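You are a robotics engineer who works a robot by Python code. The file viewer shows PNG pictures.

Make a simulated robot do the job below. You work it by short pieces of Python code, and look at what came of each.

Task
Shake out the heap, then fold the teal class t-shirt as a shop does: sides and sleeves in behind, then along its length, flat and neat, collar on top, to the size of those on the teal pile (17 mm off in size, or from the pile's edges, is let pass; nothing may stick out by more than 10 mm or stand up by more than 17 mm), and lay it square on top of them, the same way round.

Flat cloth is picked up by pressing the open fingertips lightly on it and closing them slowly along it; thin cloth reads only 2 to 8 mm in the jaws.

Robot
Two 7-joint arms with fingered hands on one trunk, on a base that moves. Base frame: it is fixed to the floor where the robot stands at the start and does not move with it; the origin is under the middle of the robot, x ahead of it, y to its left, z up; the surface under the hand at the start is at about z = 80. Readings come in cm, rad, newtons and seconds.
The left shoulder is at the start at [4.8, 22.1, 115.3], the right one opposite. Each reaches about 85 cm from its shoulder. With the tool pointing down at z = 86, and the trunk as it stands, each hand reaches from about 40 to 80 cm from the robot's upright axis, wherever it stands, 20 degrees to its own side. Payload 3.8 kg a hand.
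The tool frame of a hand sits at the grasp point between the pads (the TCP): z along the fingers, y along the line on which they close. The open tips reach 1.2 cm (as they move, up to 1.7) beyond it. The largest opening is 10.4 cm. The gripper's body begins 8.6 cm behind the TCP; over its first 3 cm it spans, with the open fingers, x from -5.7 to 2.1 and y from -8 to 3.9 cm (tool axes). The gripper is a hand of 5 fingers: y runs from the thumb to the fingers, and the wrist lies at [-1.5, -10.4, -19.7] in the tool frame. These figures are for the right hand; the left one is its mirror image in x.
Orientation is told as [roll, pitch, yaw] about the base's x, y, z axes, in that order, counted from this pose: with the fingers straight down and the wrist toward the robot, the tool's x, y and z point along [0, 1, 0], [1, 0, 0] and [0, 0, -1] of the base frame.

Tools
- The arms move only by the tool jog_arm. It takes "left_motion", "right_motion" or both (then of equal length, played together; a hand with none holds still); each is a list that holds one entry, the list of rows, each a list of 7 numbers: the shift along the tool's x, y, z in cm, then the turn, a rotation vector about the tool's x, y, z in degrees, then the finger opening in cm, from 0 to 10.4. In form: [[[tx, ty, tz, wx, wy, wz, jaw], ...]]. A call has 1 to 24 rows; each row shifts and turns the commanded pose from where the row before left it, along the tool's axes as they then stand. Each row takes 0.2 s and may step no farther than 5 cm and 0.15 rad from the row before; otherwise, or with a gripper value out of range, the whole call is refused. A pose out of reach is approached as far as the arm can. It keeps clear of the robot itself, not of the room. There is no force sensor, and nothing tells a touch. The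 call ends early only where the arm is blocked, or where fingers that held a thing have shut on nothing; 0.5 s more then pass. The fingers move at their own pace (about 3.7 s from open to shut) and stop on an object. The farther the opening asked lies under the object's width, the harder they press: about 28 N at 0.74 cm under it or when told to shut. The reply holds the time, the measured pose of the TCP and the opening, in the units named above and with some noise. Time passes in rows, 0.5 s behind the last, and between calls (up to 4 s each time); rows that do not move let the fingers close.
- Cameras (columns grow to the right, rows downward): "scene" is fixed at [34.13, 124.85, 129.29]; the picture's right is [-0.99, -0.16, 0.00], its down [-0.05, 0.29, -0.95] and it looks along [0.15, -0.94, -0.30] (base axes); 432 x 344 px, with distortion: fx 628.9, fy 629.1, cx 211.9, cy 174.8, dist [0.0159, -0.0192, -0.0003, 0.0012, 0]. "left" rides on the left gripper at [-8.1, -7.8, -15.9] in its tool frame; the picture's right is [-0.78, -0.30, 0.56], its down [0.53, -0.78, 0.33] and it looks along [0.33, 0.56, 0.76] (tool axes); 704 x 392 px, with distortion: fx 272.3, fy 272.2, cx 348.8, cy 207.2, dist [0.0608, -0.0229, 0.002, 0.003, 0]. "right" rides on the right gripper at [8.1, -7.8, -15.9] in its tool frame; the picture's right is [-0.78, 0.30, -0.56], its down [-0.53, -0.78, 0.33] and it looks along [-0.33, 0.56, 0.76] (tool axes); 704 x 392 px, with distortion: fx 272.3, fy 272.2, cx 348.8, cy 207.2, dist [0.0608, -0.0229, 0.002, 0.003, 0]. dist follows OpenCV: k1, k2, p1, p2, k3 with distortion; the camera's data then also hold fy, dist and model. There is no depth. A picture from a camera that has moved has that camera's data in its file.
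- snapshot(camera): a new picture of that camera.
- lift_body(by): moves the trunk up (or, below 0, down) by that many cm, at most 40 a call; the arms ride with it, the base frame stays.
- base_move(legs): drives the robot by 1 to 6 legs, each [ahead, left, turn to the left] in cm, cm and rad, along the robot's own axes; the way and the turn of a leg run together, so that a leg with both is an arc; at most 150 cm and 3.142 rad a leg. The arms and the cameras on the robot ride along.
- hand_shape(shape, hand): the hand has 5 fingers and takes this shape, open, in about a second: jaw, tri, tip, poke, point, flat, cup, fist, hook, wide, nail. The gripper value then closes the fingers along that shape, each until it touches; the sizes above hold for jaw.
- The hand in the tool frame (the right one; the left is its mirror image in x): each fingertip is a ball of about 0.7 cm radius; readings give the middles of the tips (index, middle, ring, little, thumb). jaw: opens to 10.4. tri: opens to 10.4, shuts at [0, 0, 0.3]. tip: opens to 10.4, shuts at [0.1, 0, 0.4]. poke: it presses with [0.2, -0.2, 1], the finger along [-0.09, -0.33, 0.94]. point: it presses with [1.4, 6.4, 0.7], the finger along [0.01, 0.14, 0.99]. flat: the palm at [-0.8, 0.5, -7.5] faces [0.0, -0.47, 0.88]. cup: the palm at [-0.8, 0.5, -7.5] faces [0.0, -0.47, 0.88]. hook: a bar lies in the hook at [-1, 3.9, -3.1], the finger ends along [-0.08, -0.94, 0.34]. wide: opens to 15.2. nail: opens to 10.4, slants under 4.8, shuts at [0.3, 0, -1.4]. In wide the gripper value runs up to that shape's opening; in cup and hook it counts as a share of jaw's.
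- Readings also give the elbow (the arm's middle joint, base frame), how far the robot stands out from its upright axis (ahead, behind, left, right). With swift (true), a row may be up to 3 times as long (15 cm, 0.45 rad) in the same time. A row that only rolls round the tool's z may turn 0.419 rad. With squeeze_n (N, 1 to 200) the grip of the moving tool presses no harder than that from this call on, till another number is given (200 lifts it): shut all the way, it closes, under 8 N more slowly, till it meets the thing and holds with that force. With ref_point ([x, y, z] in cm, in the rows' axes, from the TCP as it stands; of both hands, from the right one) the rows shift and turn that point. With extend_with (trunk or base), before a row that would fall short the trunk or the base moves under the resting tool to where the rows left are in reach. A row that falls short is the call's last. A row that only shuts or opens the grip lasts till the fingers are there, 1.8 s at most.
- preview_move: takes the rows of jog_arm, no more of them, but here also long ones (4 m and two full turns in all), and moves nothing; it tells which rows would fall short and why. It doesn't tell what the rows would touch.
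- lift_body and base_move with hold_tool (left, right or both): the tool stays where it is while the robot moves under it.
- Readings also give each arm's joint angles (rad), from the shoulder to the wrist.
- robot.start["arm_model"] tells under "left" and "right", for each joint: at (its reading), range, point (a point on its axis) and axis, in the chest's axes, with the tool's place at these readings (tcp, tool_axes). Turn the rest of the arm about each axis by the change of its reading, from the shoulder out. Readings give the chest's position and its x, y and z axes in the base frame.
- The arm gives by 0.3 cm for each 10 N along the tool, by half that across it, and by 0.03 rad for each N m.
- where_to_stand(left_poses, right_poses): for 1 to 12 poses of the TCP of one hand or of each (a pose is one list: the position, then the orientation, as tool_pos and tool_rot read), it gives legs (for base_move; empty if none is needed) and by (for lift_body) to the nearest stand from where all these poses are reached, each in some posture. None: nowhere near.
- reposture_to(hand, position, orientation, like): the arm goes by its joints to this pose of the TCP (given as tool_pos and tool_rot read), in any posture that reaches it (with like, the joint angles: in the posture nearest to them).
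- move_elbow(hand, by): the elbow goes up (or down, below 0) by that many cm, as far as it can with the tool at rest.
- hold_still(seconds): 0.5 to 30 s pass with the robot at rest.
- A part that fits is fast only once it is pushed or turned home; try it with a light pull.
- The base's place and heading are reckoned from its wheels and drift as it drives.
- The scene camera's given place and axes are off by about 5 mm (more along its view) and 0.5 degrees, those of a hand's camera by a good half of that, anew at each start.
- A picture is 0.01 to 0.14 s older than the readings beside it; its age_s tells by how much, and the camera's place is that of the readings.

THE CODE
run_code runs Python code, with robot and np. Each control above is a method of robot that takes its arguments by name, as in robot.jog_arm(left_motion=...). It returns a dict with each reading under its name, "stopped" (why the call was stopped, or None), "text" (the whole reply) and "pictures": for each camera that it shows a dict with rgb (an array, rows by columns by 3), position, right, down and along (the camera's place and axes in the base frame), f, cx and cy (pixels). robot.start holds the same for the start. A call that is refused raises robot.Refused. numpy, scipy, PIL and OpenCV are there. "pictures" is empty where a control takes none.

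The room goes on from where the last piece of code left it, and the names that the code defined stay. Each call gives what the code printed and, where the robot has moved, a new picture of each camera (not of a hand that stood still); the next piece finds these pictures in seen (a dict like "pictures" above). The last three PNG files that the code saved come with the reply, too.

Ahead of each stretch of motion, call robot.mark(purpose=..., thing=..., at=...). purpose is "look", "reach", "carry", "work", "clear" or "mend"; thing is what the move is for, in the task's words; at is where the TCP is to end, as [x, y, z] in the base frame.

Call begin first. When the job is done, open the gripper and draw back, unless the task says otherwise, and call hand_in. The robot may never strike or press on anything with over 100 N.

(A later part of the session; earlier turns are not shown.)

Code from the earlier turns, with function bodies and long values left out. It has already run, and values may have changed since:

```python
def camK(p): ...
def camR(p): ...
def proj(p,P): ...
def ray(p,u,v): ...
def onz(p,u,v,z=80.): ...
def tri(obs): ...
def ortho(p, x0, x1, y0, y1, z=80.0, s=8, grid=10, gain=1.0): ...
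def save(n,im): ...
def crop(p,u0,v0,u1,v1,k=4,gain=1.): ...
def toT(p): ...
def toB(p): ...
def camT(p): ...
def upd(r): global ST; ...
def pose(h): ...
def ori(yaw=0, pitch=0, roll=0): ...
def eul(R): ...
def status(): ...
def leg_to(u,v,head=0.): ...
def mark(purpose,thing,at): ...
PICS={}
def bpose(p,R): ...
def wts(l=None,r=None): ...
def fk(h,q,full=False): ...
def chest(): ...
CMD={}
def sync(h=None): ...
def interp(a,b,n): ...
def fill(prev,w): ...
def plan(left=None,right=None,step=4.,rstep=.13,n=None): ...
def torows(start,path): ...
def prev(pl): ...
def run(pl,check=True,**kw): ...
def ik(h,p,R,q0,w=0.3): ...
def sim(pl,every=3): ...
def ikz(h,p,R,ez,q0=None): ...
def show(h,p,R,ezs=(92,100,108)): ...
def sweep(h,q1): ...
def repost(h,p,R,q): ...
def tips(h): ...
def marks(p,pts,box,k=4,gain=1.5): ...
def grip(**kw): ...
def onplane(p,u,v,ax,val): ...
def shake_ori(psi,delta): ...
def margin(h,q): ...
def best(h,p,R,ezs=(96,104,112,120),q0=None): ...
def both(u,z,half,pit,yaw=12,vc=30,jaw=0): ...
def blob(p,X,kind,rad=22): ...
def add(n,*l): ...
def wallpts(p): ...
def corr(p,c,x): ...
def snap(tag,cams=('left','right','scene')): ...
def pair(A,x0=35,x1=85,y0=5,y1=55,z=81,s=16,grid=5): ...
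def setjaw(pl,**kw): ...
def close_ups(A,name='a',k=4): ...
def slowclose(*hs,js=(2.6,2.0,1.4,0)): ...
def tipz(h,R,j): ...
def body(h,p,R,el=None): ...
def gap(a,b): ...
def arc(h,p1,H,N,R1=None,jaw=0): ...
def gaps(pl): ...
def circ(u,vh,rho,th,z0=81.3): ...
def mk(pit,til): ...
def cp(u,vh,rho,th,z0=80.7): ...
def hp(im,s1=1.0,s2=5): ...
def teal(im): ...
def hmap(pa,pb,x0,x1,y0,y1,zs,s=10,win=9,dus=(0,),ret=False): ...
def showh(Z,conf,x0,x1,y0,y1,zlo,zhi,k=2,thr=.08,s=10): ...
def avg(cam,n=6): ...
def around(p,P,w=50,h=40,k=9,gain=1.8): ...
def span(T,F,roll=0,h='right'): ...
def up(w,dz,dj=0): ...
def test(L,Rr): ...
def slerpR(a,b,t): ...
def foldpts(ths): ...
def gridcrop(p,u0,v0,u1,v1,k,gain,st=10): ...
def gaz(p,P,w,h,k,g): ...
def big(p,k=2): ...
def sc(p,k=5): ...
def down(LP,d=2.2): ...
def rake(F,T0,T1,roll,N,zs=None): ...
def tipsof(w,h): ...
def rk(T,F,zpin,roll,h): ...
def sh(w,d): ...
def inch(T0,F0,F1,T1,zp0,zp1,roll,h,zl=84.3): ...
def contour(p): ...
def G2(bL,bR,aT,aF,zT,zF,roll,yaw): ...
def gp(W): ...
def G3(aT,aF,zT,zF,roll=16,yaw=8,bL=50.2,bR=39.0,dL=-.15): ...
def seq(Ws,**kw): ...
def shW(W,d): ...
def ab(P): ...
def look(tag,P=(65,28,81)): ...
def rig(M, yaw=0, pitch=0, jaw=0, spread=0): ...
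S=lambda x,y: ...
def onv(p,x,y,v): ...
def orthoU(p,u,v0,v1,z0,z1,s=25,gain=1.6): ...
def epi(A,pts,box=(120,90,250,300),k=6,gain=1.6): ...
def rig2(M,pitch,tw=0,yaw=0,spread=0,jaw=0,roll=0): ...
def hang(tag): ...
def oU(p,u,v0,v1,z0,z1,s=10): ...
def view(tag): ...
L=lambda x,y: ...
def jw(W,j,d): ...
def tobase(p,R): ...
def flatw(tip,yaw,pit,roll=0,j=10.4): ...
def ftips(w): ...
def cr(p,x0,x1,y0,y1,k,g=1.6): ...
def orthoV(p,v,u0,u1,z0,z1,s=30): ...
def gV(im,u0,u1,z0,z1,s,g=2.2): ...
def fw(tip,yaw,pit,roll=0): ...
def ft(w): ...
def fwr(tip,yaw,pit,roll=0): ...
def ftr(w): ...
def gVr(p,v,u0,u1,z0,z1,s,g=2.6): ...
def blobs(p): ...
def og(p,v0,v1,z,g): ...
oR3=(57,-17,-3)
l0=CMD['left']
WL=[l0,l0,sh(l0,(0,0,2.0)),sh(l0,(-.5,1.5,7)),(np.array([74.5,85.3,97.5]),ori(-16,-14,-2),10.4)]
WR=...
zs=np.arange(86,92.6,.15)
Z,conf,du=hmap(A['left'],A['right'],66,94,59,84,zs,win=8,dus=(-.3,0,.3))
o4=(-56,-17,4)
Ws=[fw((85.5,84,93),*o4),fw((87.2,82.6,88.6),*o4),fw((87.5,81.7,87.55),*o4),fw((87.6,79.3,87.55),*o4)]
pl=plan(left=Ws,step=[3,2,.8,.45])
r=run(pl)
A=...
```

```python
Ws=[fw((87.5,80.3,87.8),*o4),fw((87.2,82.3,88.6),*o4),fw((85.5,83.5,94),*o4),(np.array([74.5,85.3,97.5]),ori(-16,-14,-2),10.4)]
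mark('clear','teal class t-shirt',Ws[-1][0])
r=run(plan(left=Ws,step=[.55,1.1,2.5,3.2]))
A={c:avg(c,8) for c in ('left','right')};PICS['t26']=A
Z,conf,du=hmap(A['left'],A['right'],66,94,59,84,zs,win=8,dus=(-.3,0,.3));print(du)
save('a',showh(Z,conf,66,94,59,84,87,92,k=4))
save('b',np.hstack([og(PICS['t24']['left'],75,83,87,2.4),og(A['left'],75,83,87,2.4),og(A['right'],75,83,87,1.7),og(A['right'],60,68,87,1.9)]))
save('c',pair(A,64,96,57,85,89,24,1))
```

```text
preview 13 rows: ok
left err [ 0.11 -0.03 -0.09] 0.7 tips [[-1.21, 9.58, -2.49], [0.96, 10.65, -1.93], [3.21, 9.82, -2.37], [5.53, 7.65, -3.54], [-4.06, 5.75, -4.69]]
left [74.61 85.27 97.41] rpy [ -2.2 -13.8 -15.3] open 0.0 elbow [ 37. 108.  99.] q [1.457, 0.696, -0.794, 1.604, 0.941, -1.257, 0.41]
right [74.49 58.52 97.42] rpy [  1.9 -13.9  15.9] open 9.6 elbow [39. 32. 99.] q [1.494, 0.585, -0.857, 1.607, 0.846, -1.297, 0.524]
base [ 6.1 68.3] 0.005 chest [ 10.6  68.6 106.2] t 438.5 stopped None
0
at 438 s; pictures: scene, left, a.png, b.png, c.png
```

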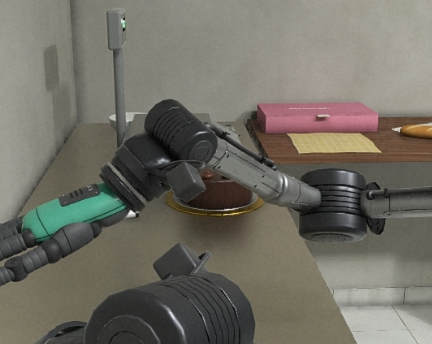

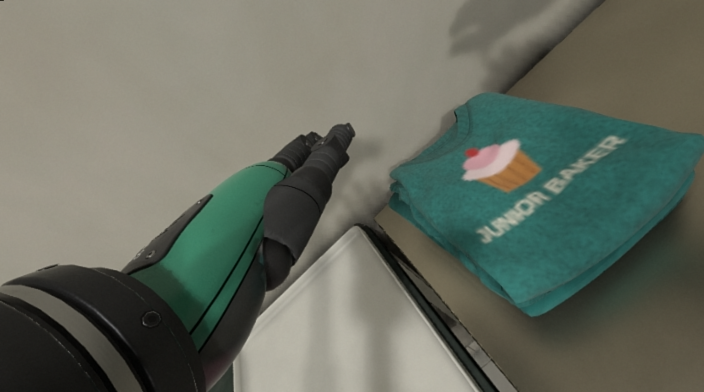

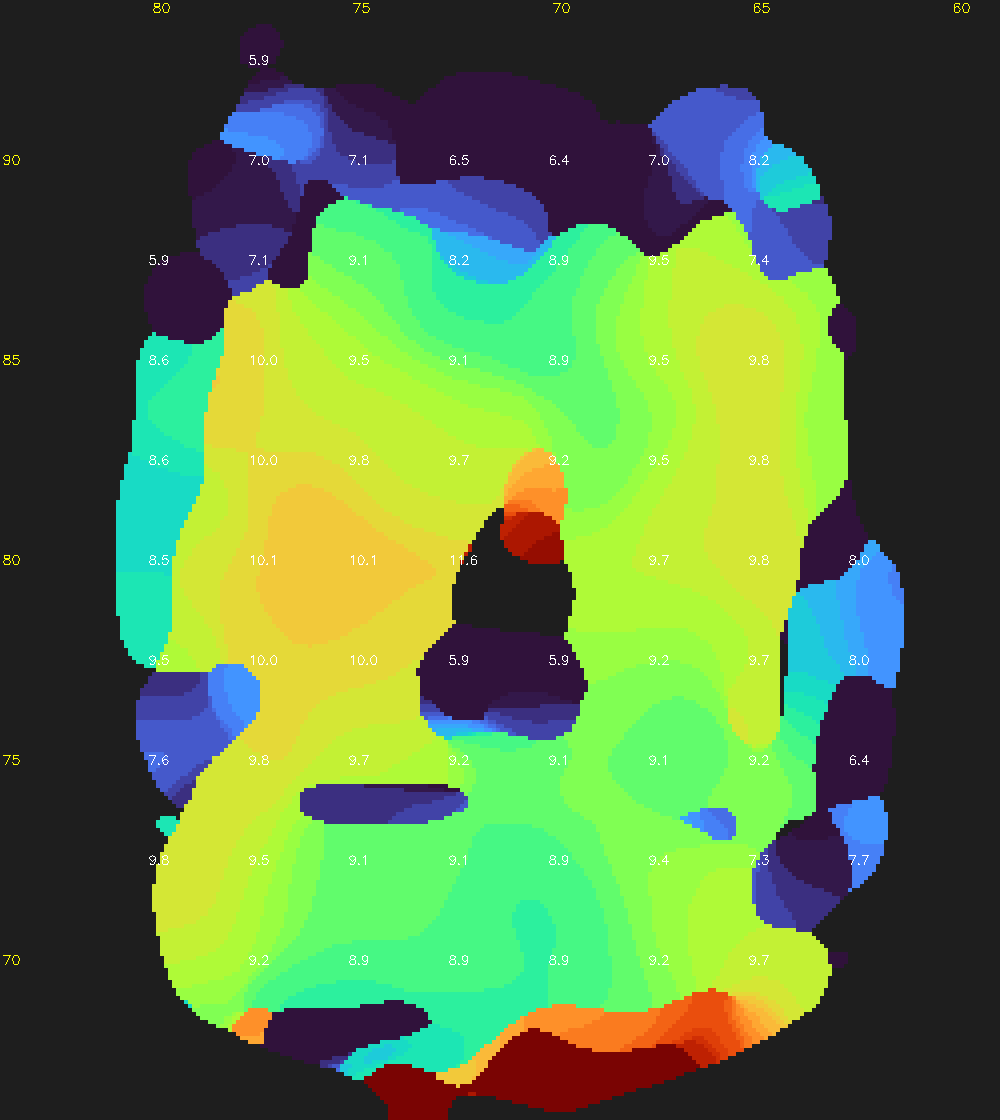

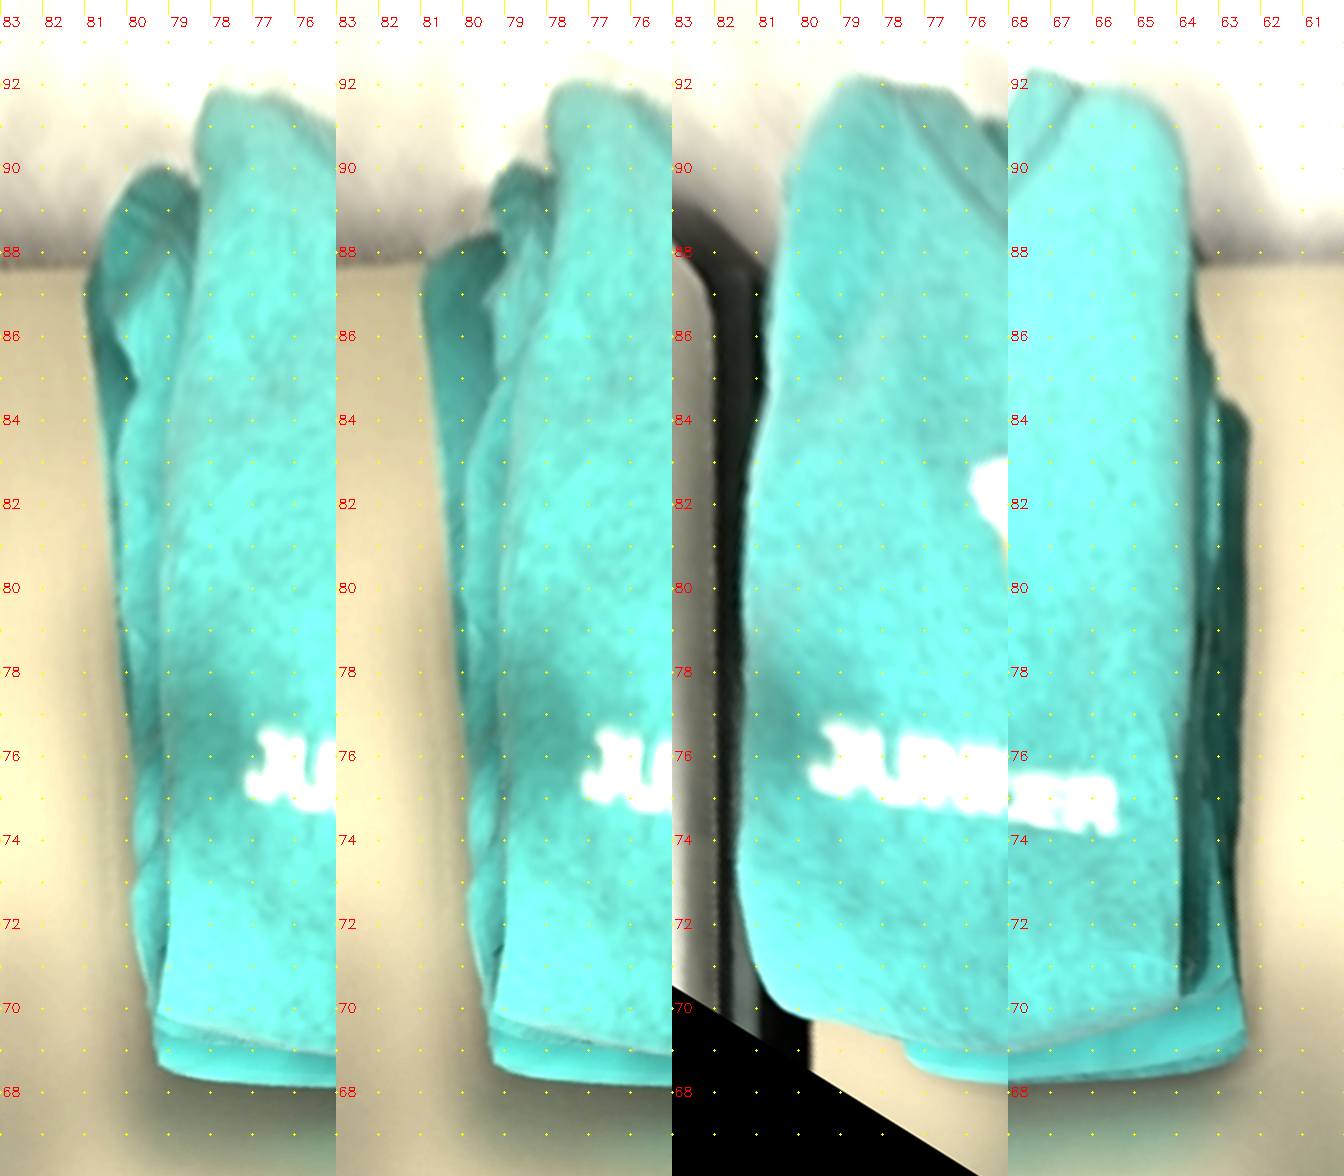

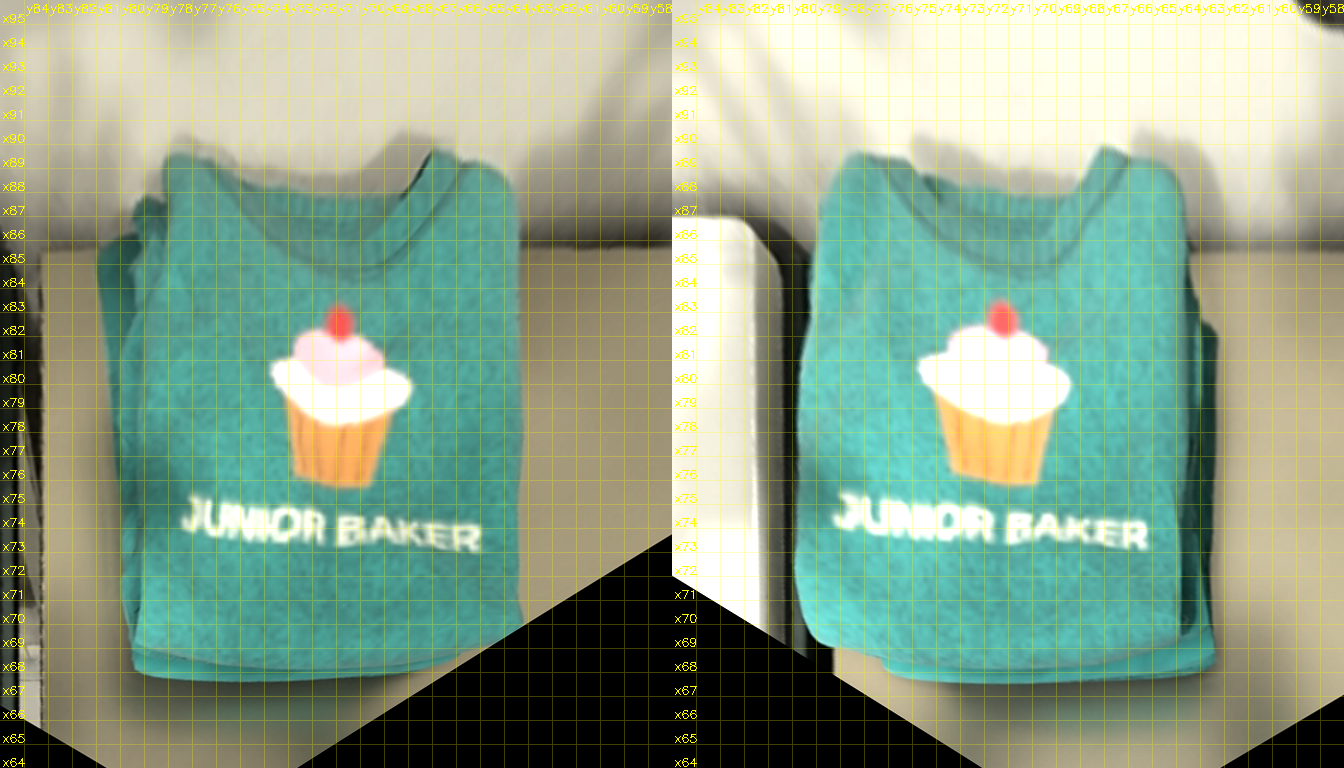

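```python
o5=(-45,-16,7)
Ws=[fw((86.3,76.3,93),*o5),fw((86.8,75.6,89.9),*o5),fw((86.8,75.7,88.75),*o5),fw((86.8,77.1,88.65),*o5)]
print(ft(Ws[-1]))
pl=plan(left=Ws,step=[3,1.6,.6,.35]);sim(pl,5);gaps(pl)
mark('work','teal class t-shirt',Ws[-1][0])
r=run(pl)
if r:
    A=view('t27');print(tips('left').round(1))
    save('a',cr(A['left'],260,600,0,300,4,2.0))
    save('c',np.hstack([ortho(PICS[t]['right'],64,96,57,85,z=88.5,s=22,grid=1,gain=1.4) for t in ('t26','t27')]))
```

```text
[[84.5, 76.3, 88.6], [86.8, 77.1, 88.6], [87.5, 79.3, 89.2], [87.3, 82.6, 89.9], [79.1, 77.1, 89.3]]
left 4 [79. 82. 87.] e0.00 [ 1.35  0.57 -0.82  1.28  1.22 -0.95 -0.38] elb [ 38. 105.  95.] wr [ 67.  93. 103.]
left 9 [79. 82. 84.] e0.00 [ 1.3   0.55 -0.83  1.25  1.22 -0.9  -0.42] elb [ 38. 104.  94.] wr [ 68.  93. 100.]
left 13 [79. 83. 84.] e0.00 [ 1.3   0.57 -0.82  1.24  1.24 -0.9  -0.44] elb [ 37. 105.  94.] wr [ 68.  94. 100.]
gaps [15.2, 16.3, 17.9, 19.3, 19.2, 19.1, 19.1, 19.2, 19.4, 19.7, 20.0, 20.2, 20.5, 20.8]
preview 14 rows: ok
left err [ 0.04 -0.04 -0.1 ] 0.3 tips [[-1.21, 9.58, -2.49], [1.03, 10.69, -1.89], [3.21, 9.82, -2.37], [5.53, 7.65, -3.54], [-4.06, 5.75, -4.69]]
left [79.42 83.34 83.68] rpy [  7.  -16.  -44.7] open 0.0 elbow [ 37. 105.  94.] q [1.306, 0.576, -0.845, 1.243, 1.246, -0.885, -0.429]
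right [74.47 58.5  97.43] rpy [  1.9 -13.9  15.9] open 9.6 elbow [39. 32. 99.] q [1.492, 0.585, -0.857, 1.606, 0.846, -1.295, 0.524]
base [ 6.1 68.3] 0.005 chest [ 10.5  68.6 106.3] t 441.6 stopped None
[[84.4 76.2 88.6]
 [86.9 77.1 88.5]
 [87.6 79.3 89. ]
 [87.4 82.6 89.8]
 [79.3 77.  89.3]]
at 442 s; pictures: scene, left, r.png, a.png, c.png
```

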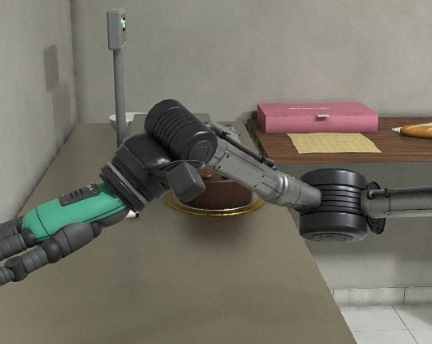

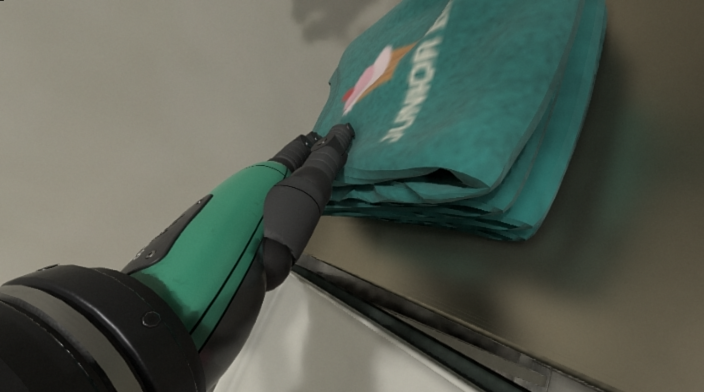

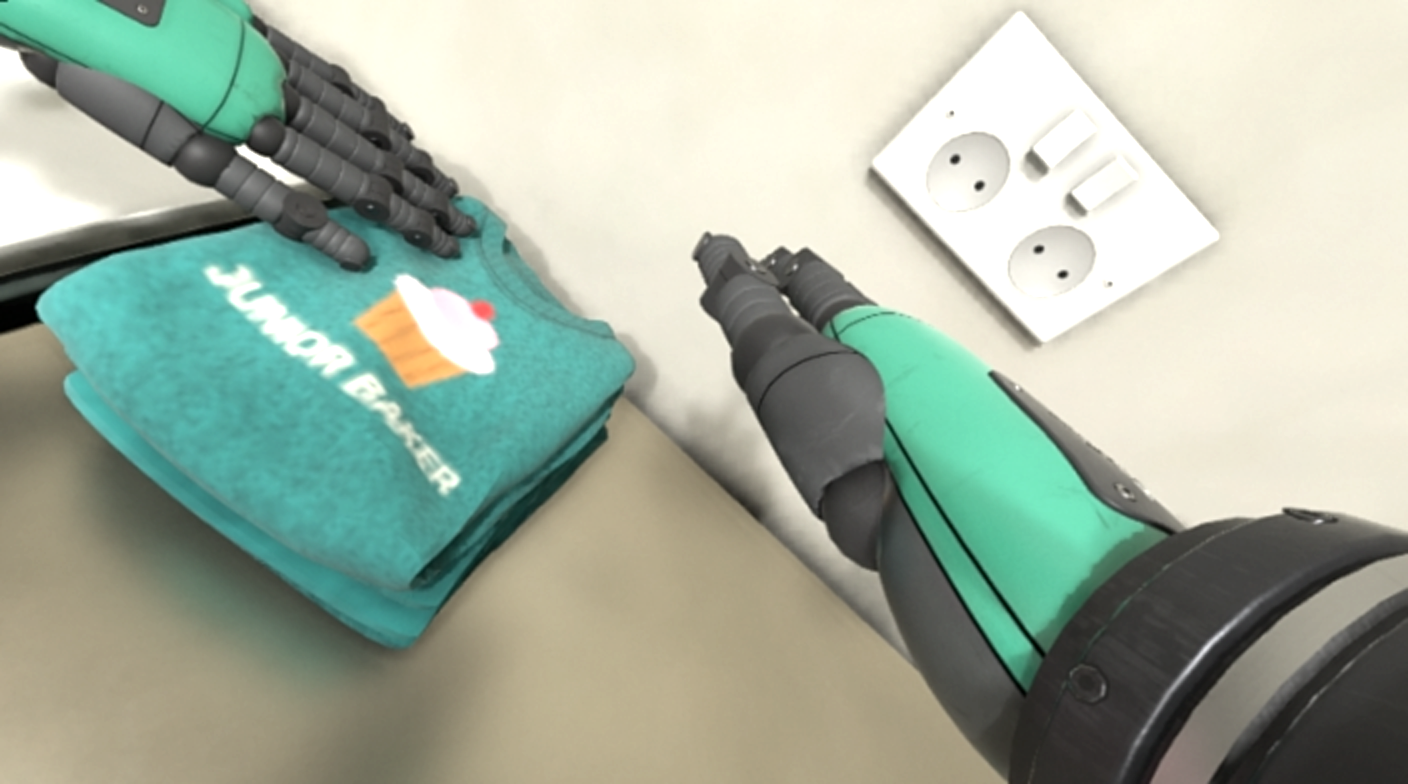

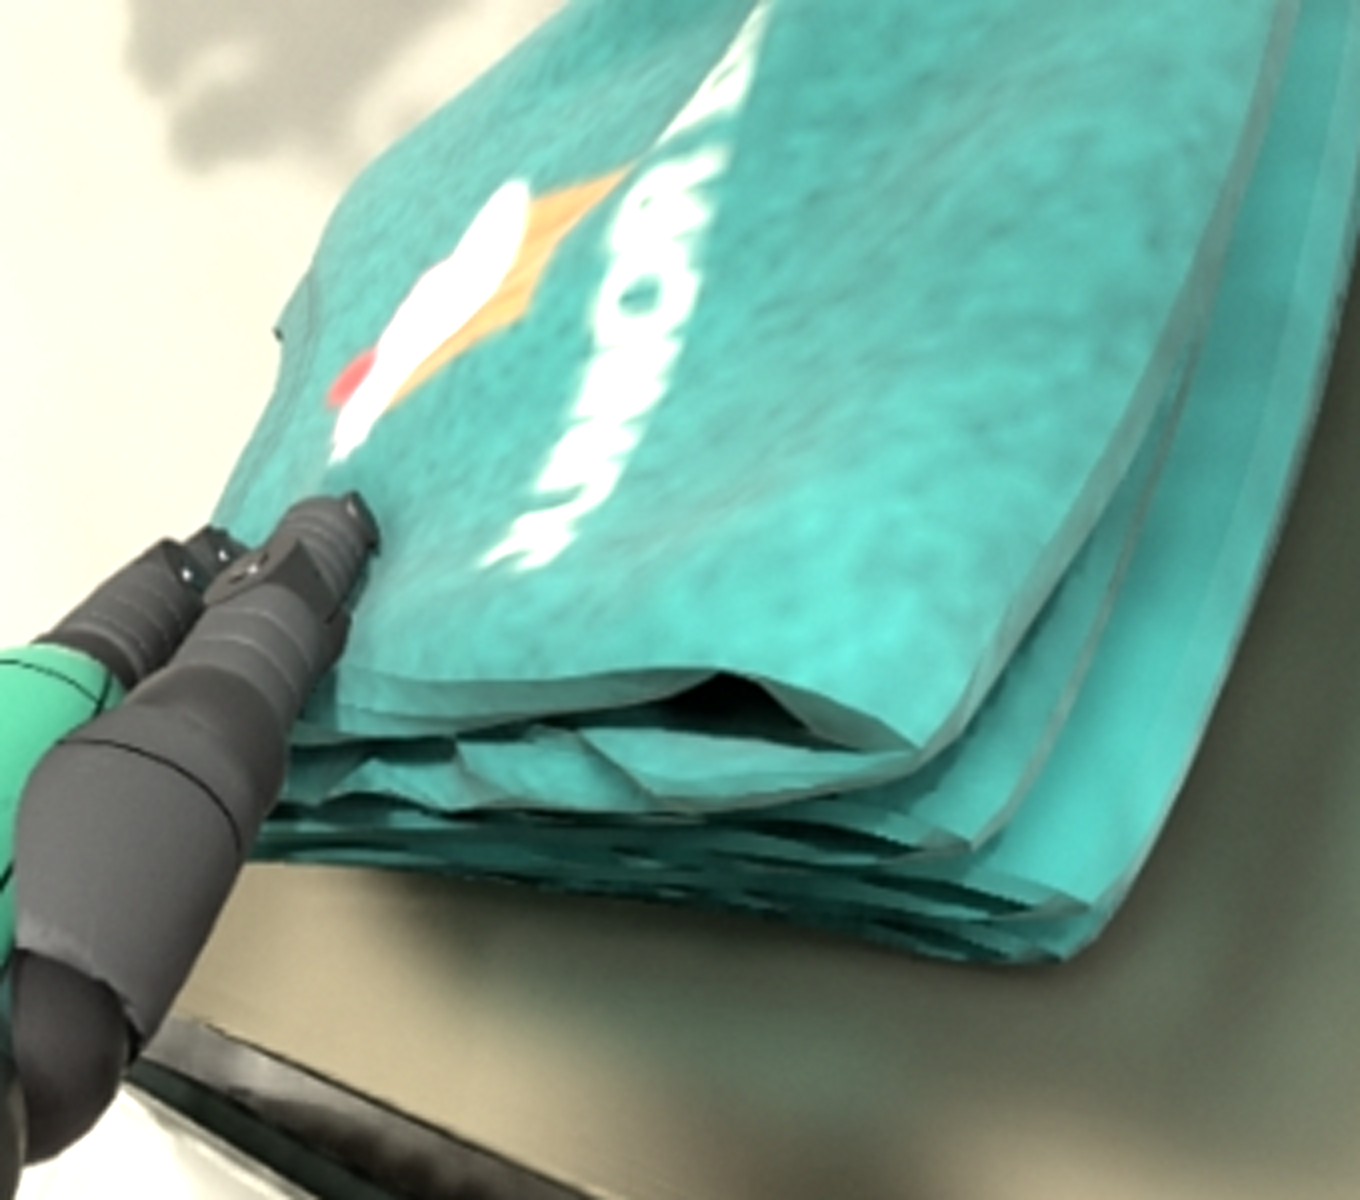

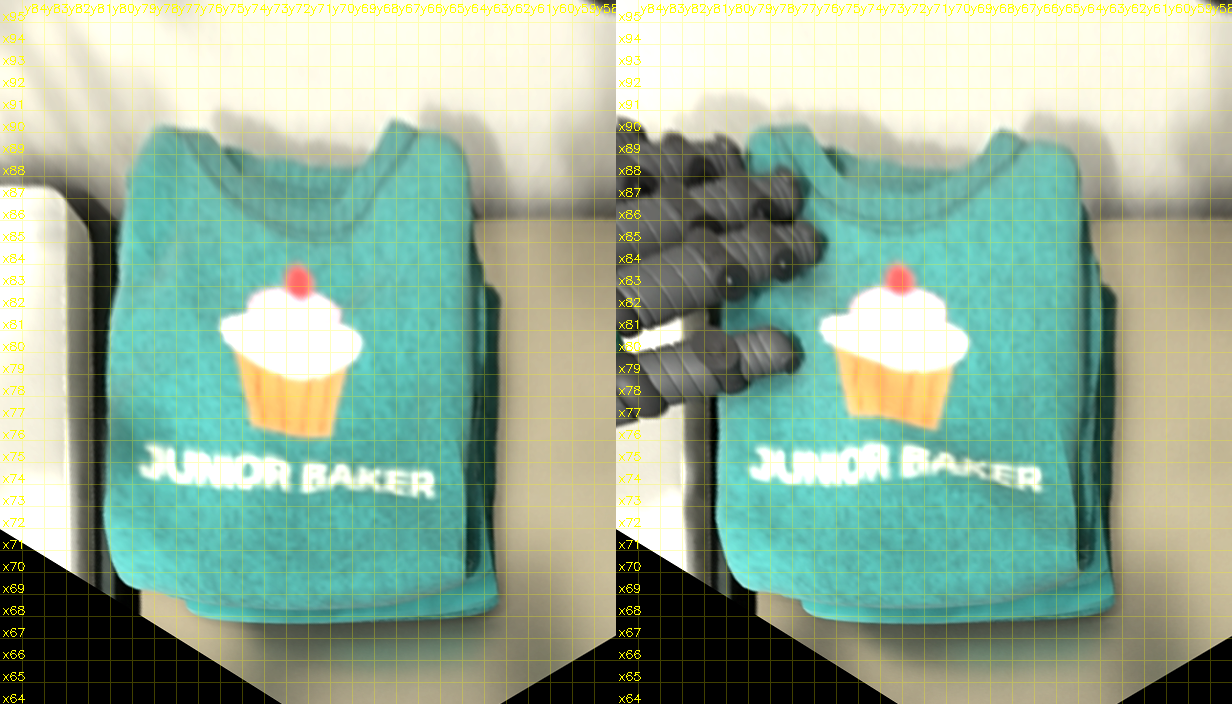

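```python
l0=CMD['left']
Ws=[sh(l0,(0,0,-.25)),sh(l0,(0,0,1.8)),sh(l0,(-1,.5,6)),(np.array([73.5,85.3,99.5]),ori(-16,-14,-2),10.4)]
mark('clear','teal class t-shirt',Ws[-1][0])
r=run(plan(left=Ws,step=[.3,.8,2.3,3.2]))
A={c:avg(c,8) for c in ('left','right')};PICS['t28']=A
Z,conf,du=hmap(A['left'],A['right'],66,94,59,84,zs,win=8,dus=(-.3,0,.3));print(du)
save('a',showh(Z,conf,66,94,59,84,87,92,k=4))
save('b',np.hstack([og(A['left'],75,83,87,2.4),og(A['right'],75,83,87,1.7),og(A['right'],60,68,87,1.9)]))
save('c',pair(A,64,96,57,85,89,24,1))
```

```text
preview 10 rows: ok
left err [ 0.1  -0.01 -0.09] 0.5 tips [[-1.21, 9.58, -2.49], [0.98, 10.6, -1.94], [3.21, 9.82, -2.37], [5.53, 7.65, -3.54], [-4.06, 5.75, -4.69]]
left [73.6  85.29 99.41] rpy [ -2.1 -14.1 -15.5] open 0.0 elbow [ 37. 108. 100.] q [1.491, 0.716, -0.798, 1.634, 0.97, -1.286, 0.426]
right [74.49 58.52 97.39] rpy [  1.9 -13.9  15.9] open 9.6 elbow [39. 33. 99.] q [1.491, 0.585, -0.859, 1.606, 0.845, -1.292, 0.524]
base [ 6.1 68.3] 0.005 chest [ 10.5  68.6 106.4] t 444.3 stopped None
0
at 444 s; pictures: scene, left, a.png, b.png, c.png
```

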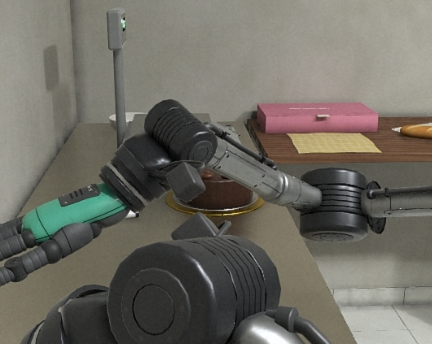

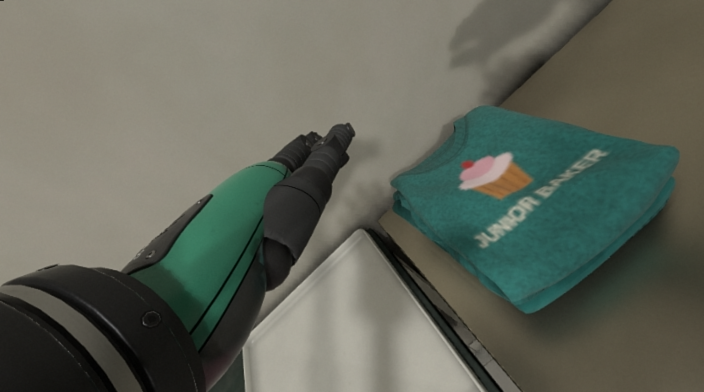

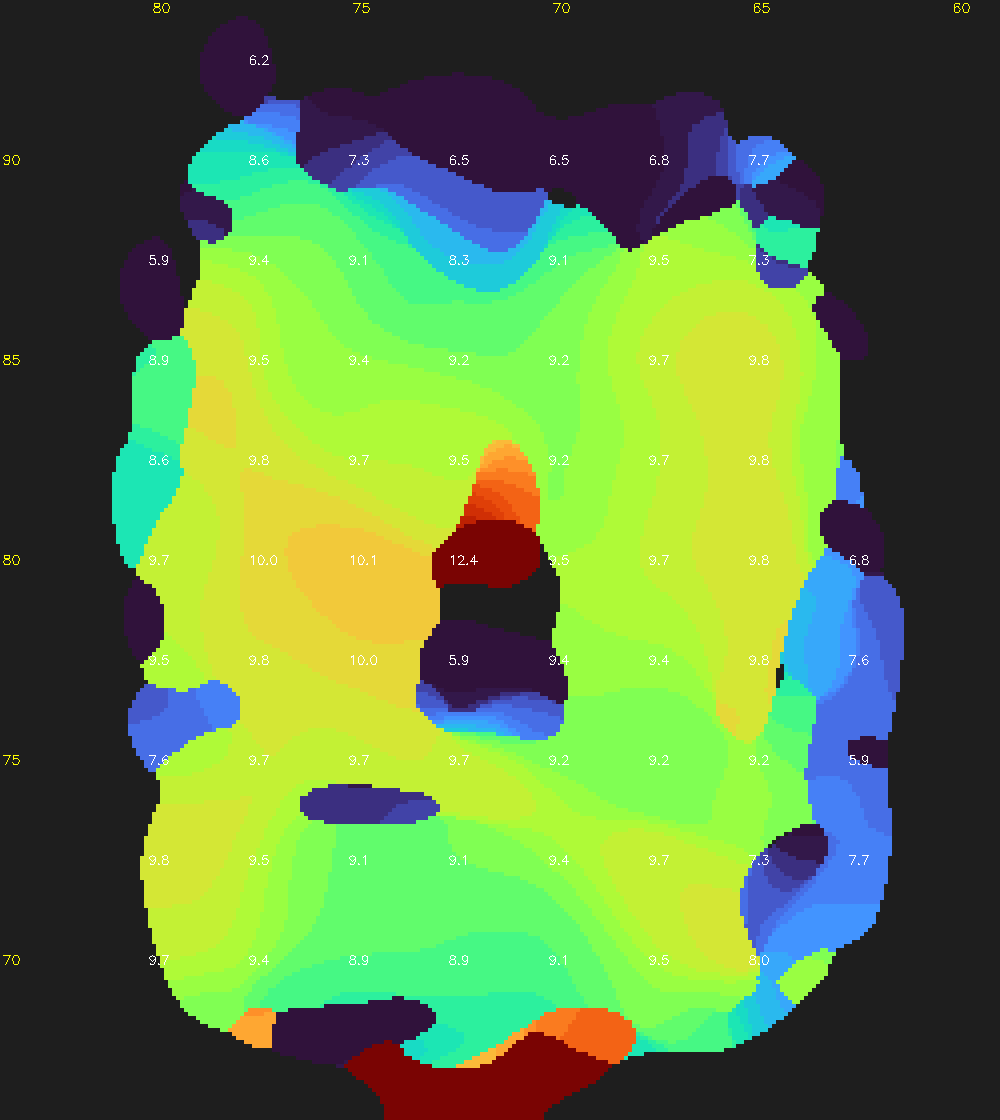

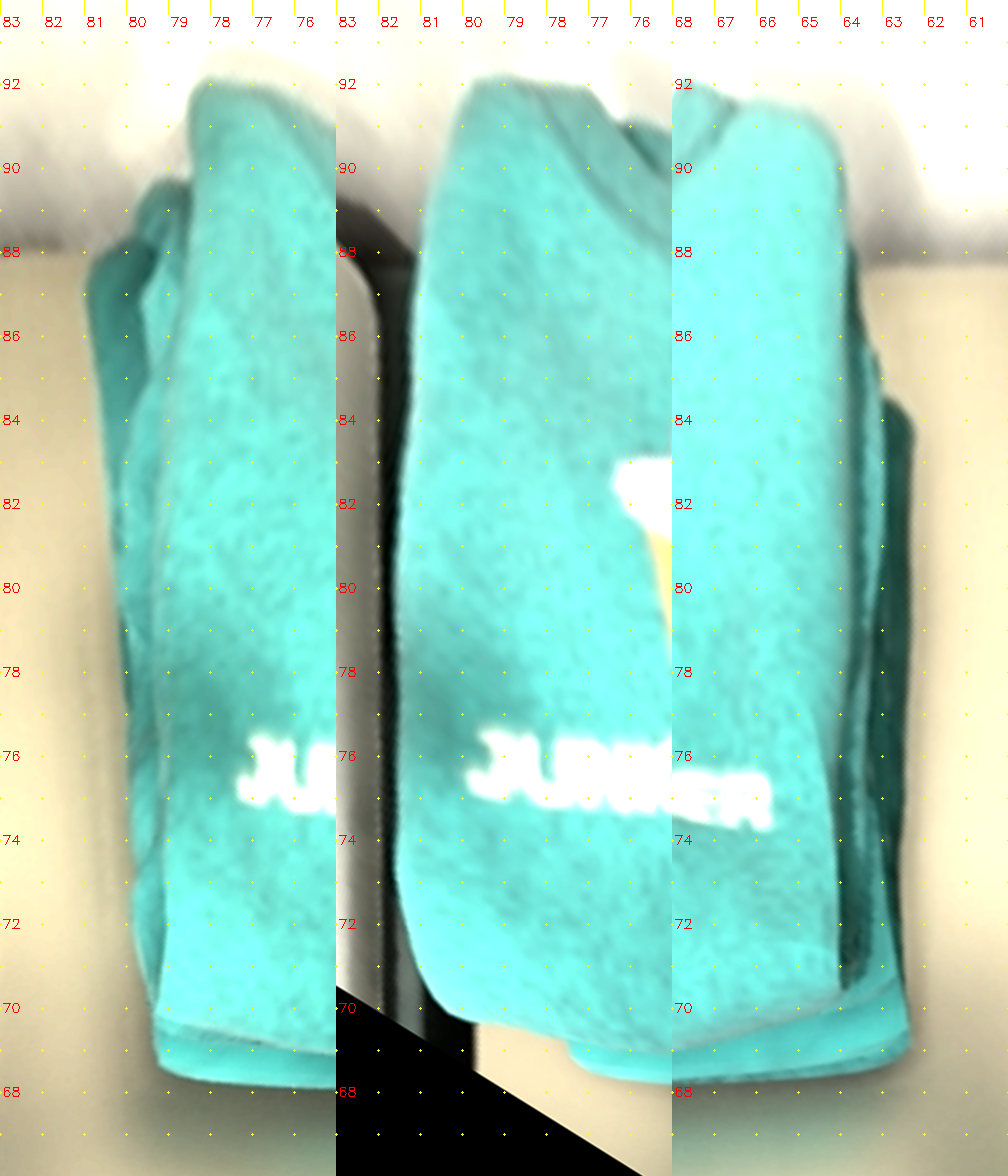

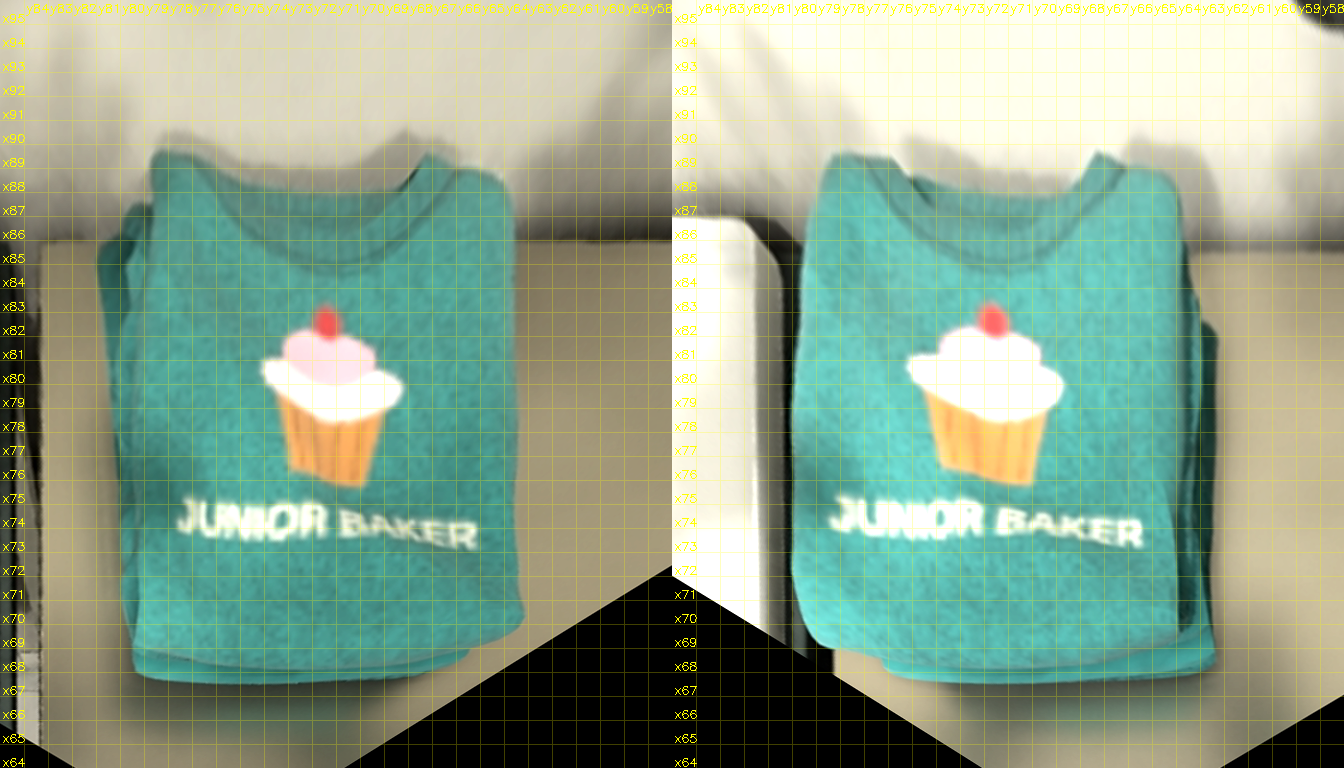

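```python
WL=[(np.array([62.,88.5,104.]),ori(-16,-12,-2),10.4)];WR=[(np.array([62.,54.,104.]),ori(16,-12,2),10.4)]
pl=plan(left=WL,right=WR,step=3.2);sim(pl,5);gaps(pl)
mark('clear','teal class t-shirt',WL[-1][0])
r=run(pl)
for h in ('left','right'): r=upd(robot.hand_shape(shape='jaw',hand=h))
status();A=view('t29')
save('c',pair(A,64,96,57,85,89,24,1))
```

```text
left 4 [ 62.  88. 104.] e0.00 [ 1.46  0.98 -0.64  2.01  1.18 -1.47  0.55] elb [ 31. 114. 101.] wr [ 49.  95. 121.]
right 4 [ 62.  54. 104.] e0.00 [ 1.49  0.85 -0.69  2.03  1.07 -1.56  0.65] elb [ 35.  26. 101.] wr [ 49.  48. 121.]
gaps [16.0, 17.4, 18.9, 20.3, 21.8]
preview 5 rows: ok
left err [ 0.06 -0.16  0.  ] 0.5 tips [[-1.21, 9.58, -2.49], [0.98, 10.6, -1.94], [3.21, 9.82, -2.37], [5.53, 7.65, -3.54], [-4.06, 5.75, -4.69]]
right err [ 0.02  0.12 -0.03] 0.4 tips [[1.17, 9.62, -2.52], [-0.99, 10.6, -1.94], [-3.27, 9.77, -2.43], [-5.52, 7.53, -3.59], [4.02, 5.64, -4.77]]
left [ 62.06  88.34 104.  ] rpy [ -2.3 -11.8 -15.6] open 0.0 elbow [ 31. 114. 101.] q [1.475, 0.981, -0.653, 2.011, 1.183, -1.482, 0.557]
right [ 62.02  54.12 103.97] rpy [  1.9 -12.   15.7] open 9.6 elbow [ 35.  26. 101.] q [1.504, 0.843, -0.693, 2.035, 1.072, -1.566, 0.661]
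base [ 6.1 68.3] 0.005 chest [ 10.5  68.6 106.3] t 446.4 stopped None
left [ 62.05  88.34 104.  ] rpy [ -2.3 -11.8 -15.6] open 10.3 elbow [ 31. 114. 101.] q [1.473, 0.981, -0.653, 2.011, 1.183, -1.482, 0.557]
right [ 62.01  54.13 103.97] rpy [  1.9 -12.   15.7] open 9.67 elbow [ 35.  26. 101.] q [1.504, 0.843, -0.693, 2.035, 1.072, -1.566, 0.661]
base [ 6.1 68.3] 0.005 chest [ 10.5  68.6 106.3] t 448.2 stopped None
at 448 s; pictures: scene, right, left, l.png, r.png, c.png
```

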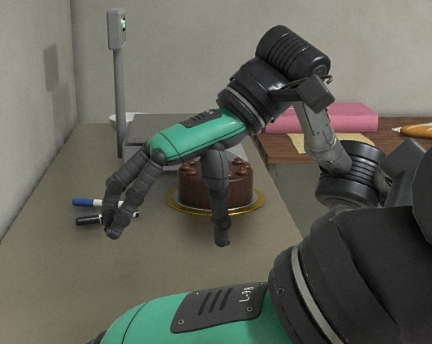

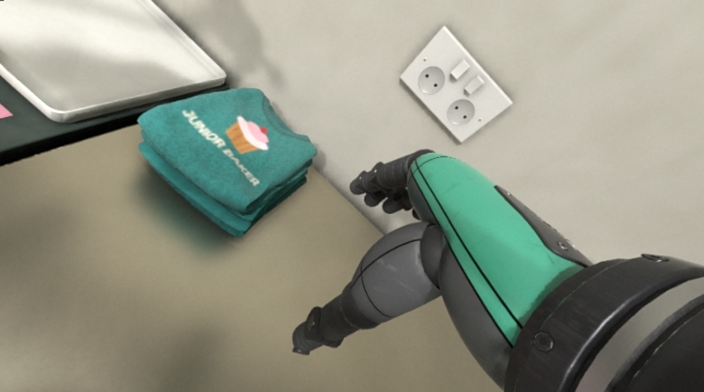

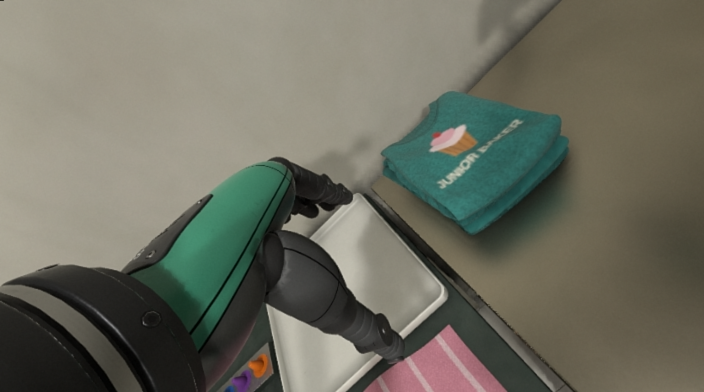

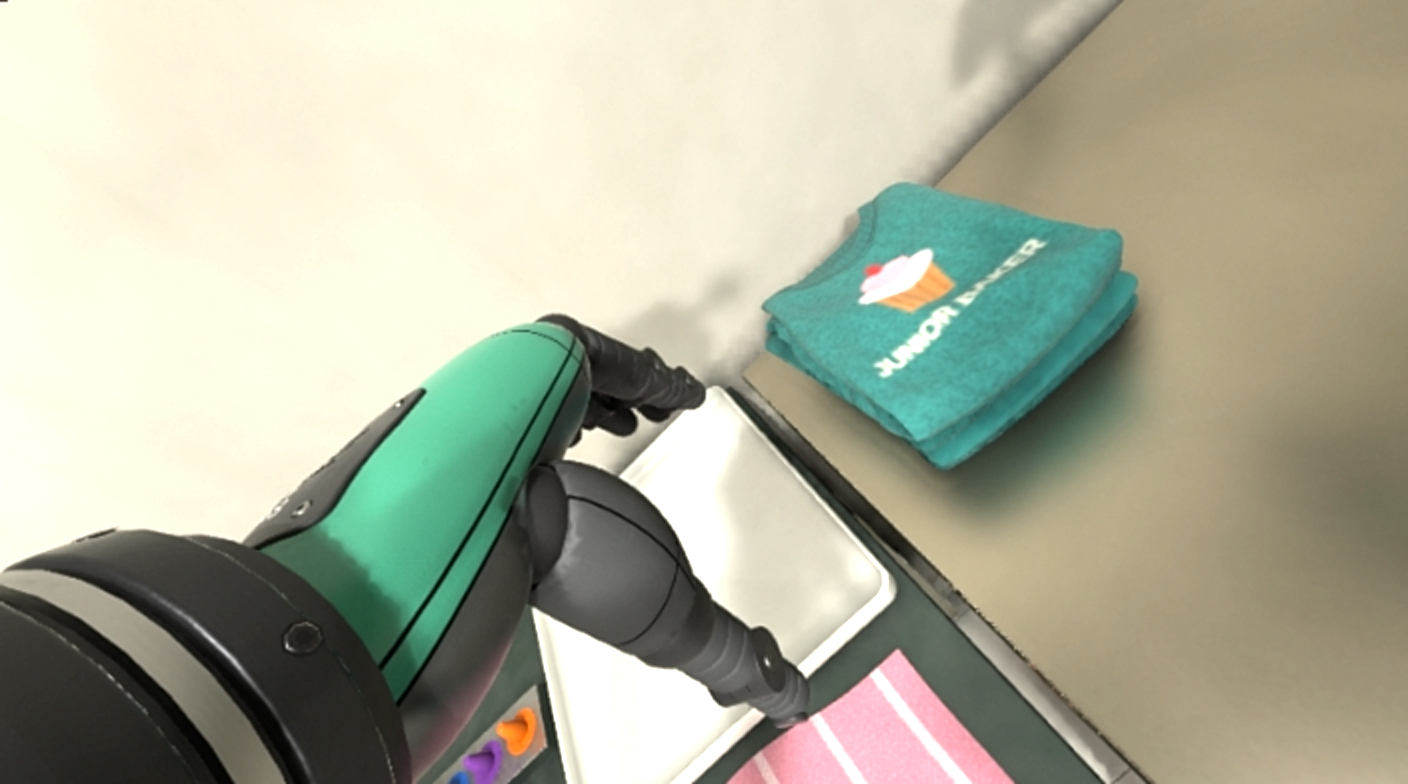

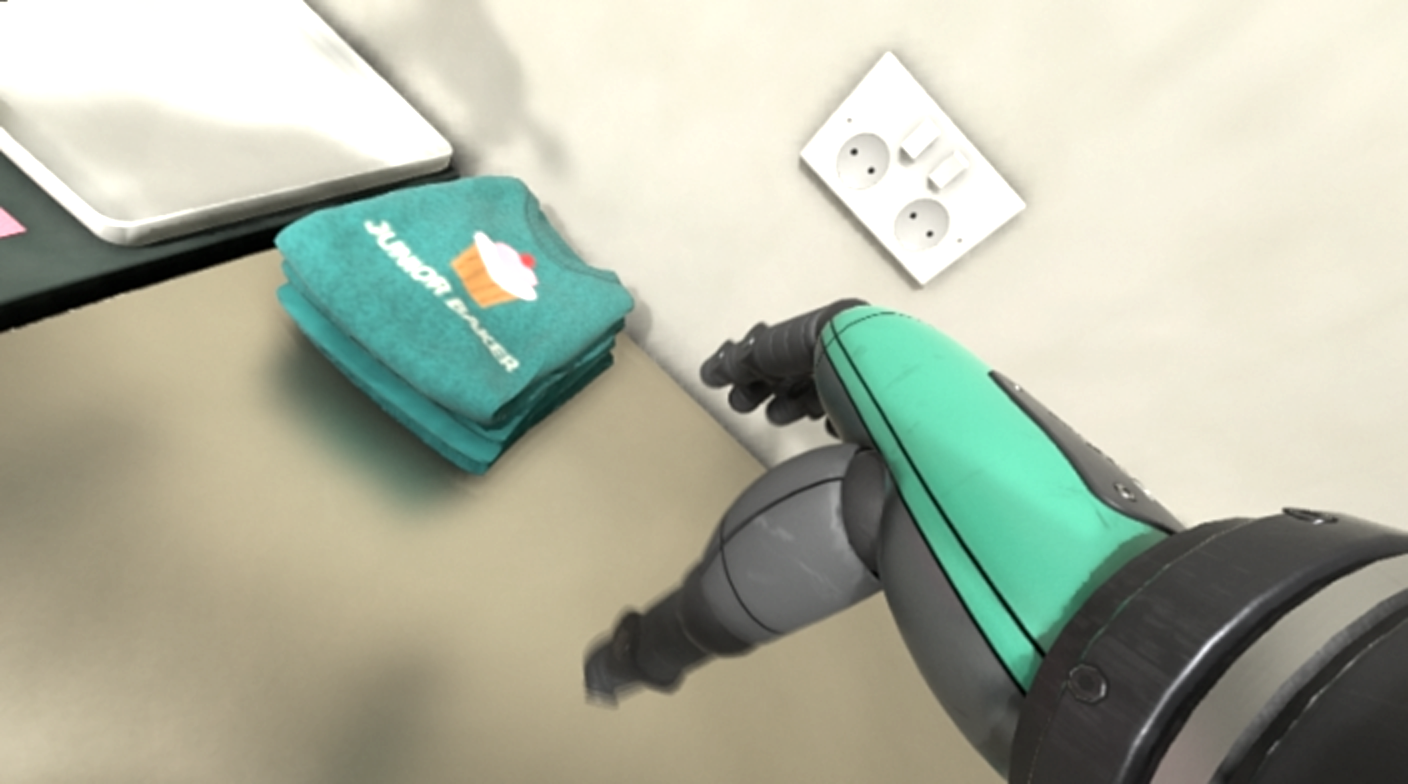

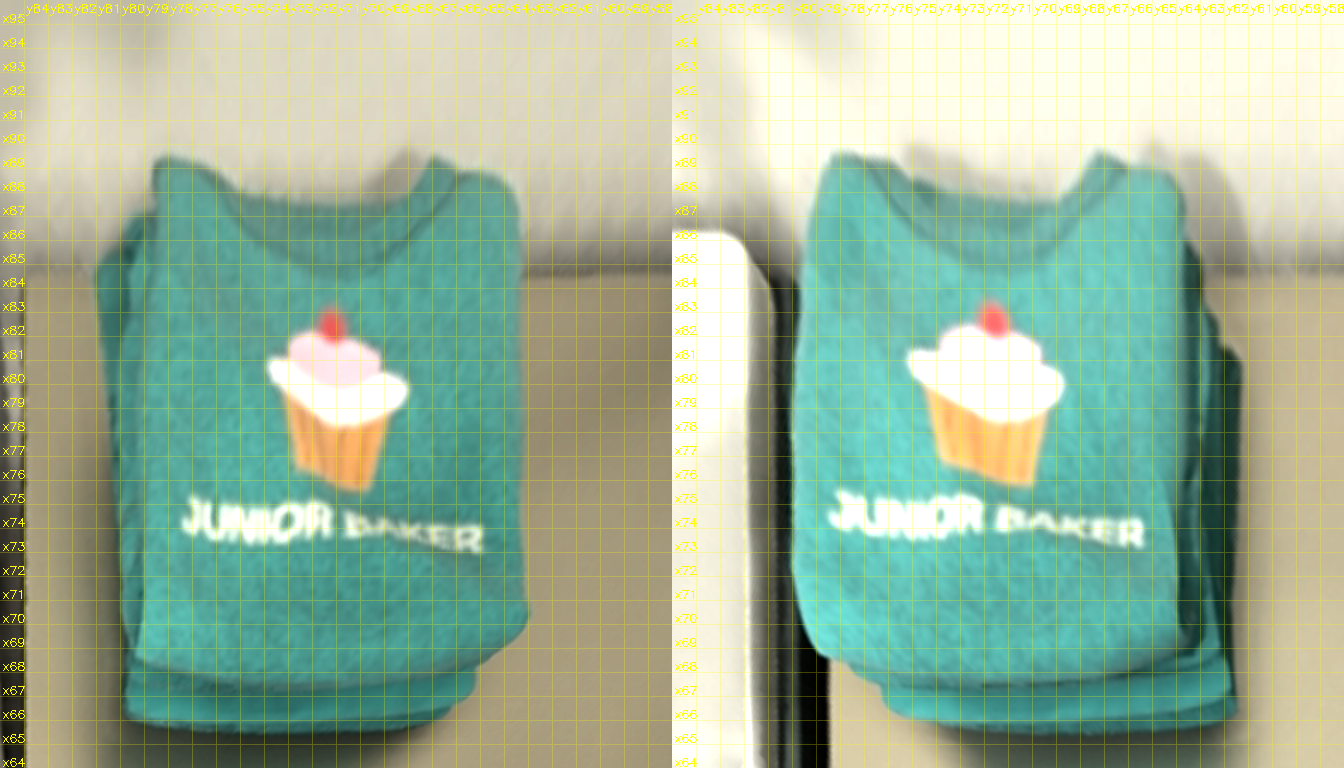

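```python
p=PICS['t29']['left']
print('towel corner now',onz(p,897/2,650/2,80).round(1),'before',onz(PICS['t0']['left'],667,243,80).round(1))
print('tray corner now',onz(p,893/2,580/2,82).round(1),'before',onz(PICS['t0']['left'],1140/2,372/2,82).round(1))
```

```text
towel corner now [64.1 89.5 80. ] before [64.  89.6 80. ]
tray corner now [66.6 86.4 82. ] before [66.7 87.1 82. ]
at 448 s; pictures: none, as the robot has not moved
```

Request:
hand_in()

```text
Handed in.
```

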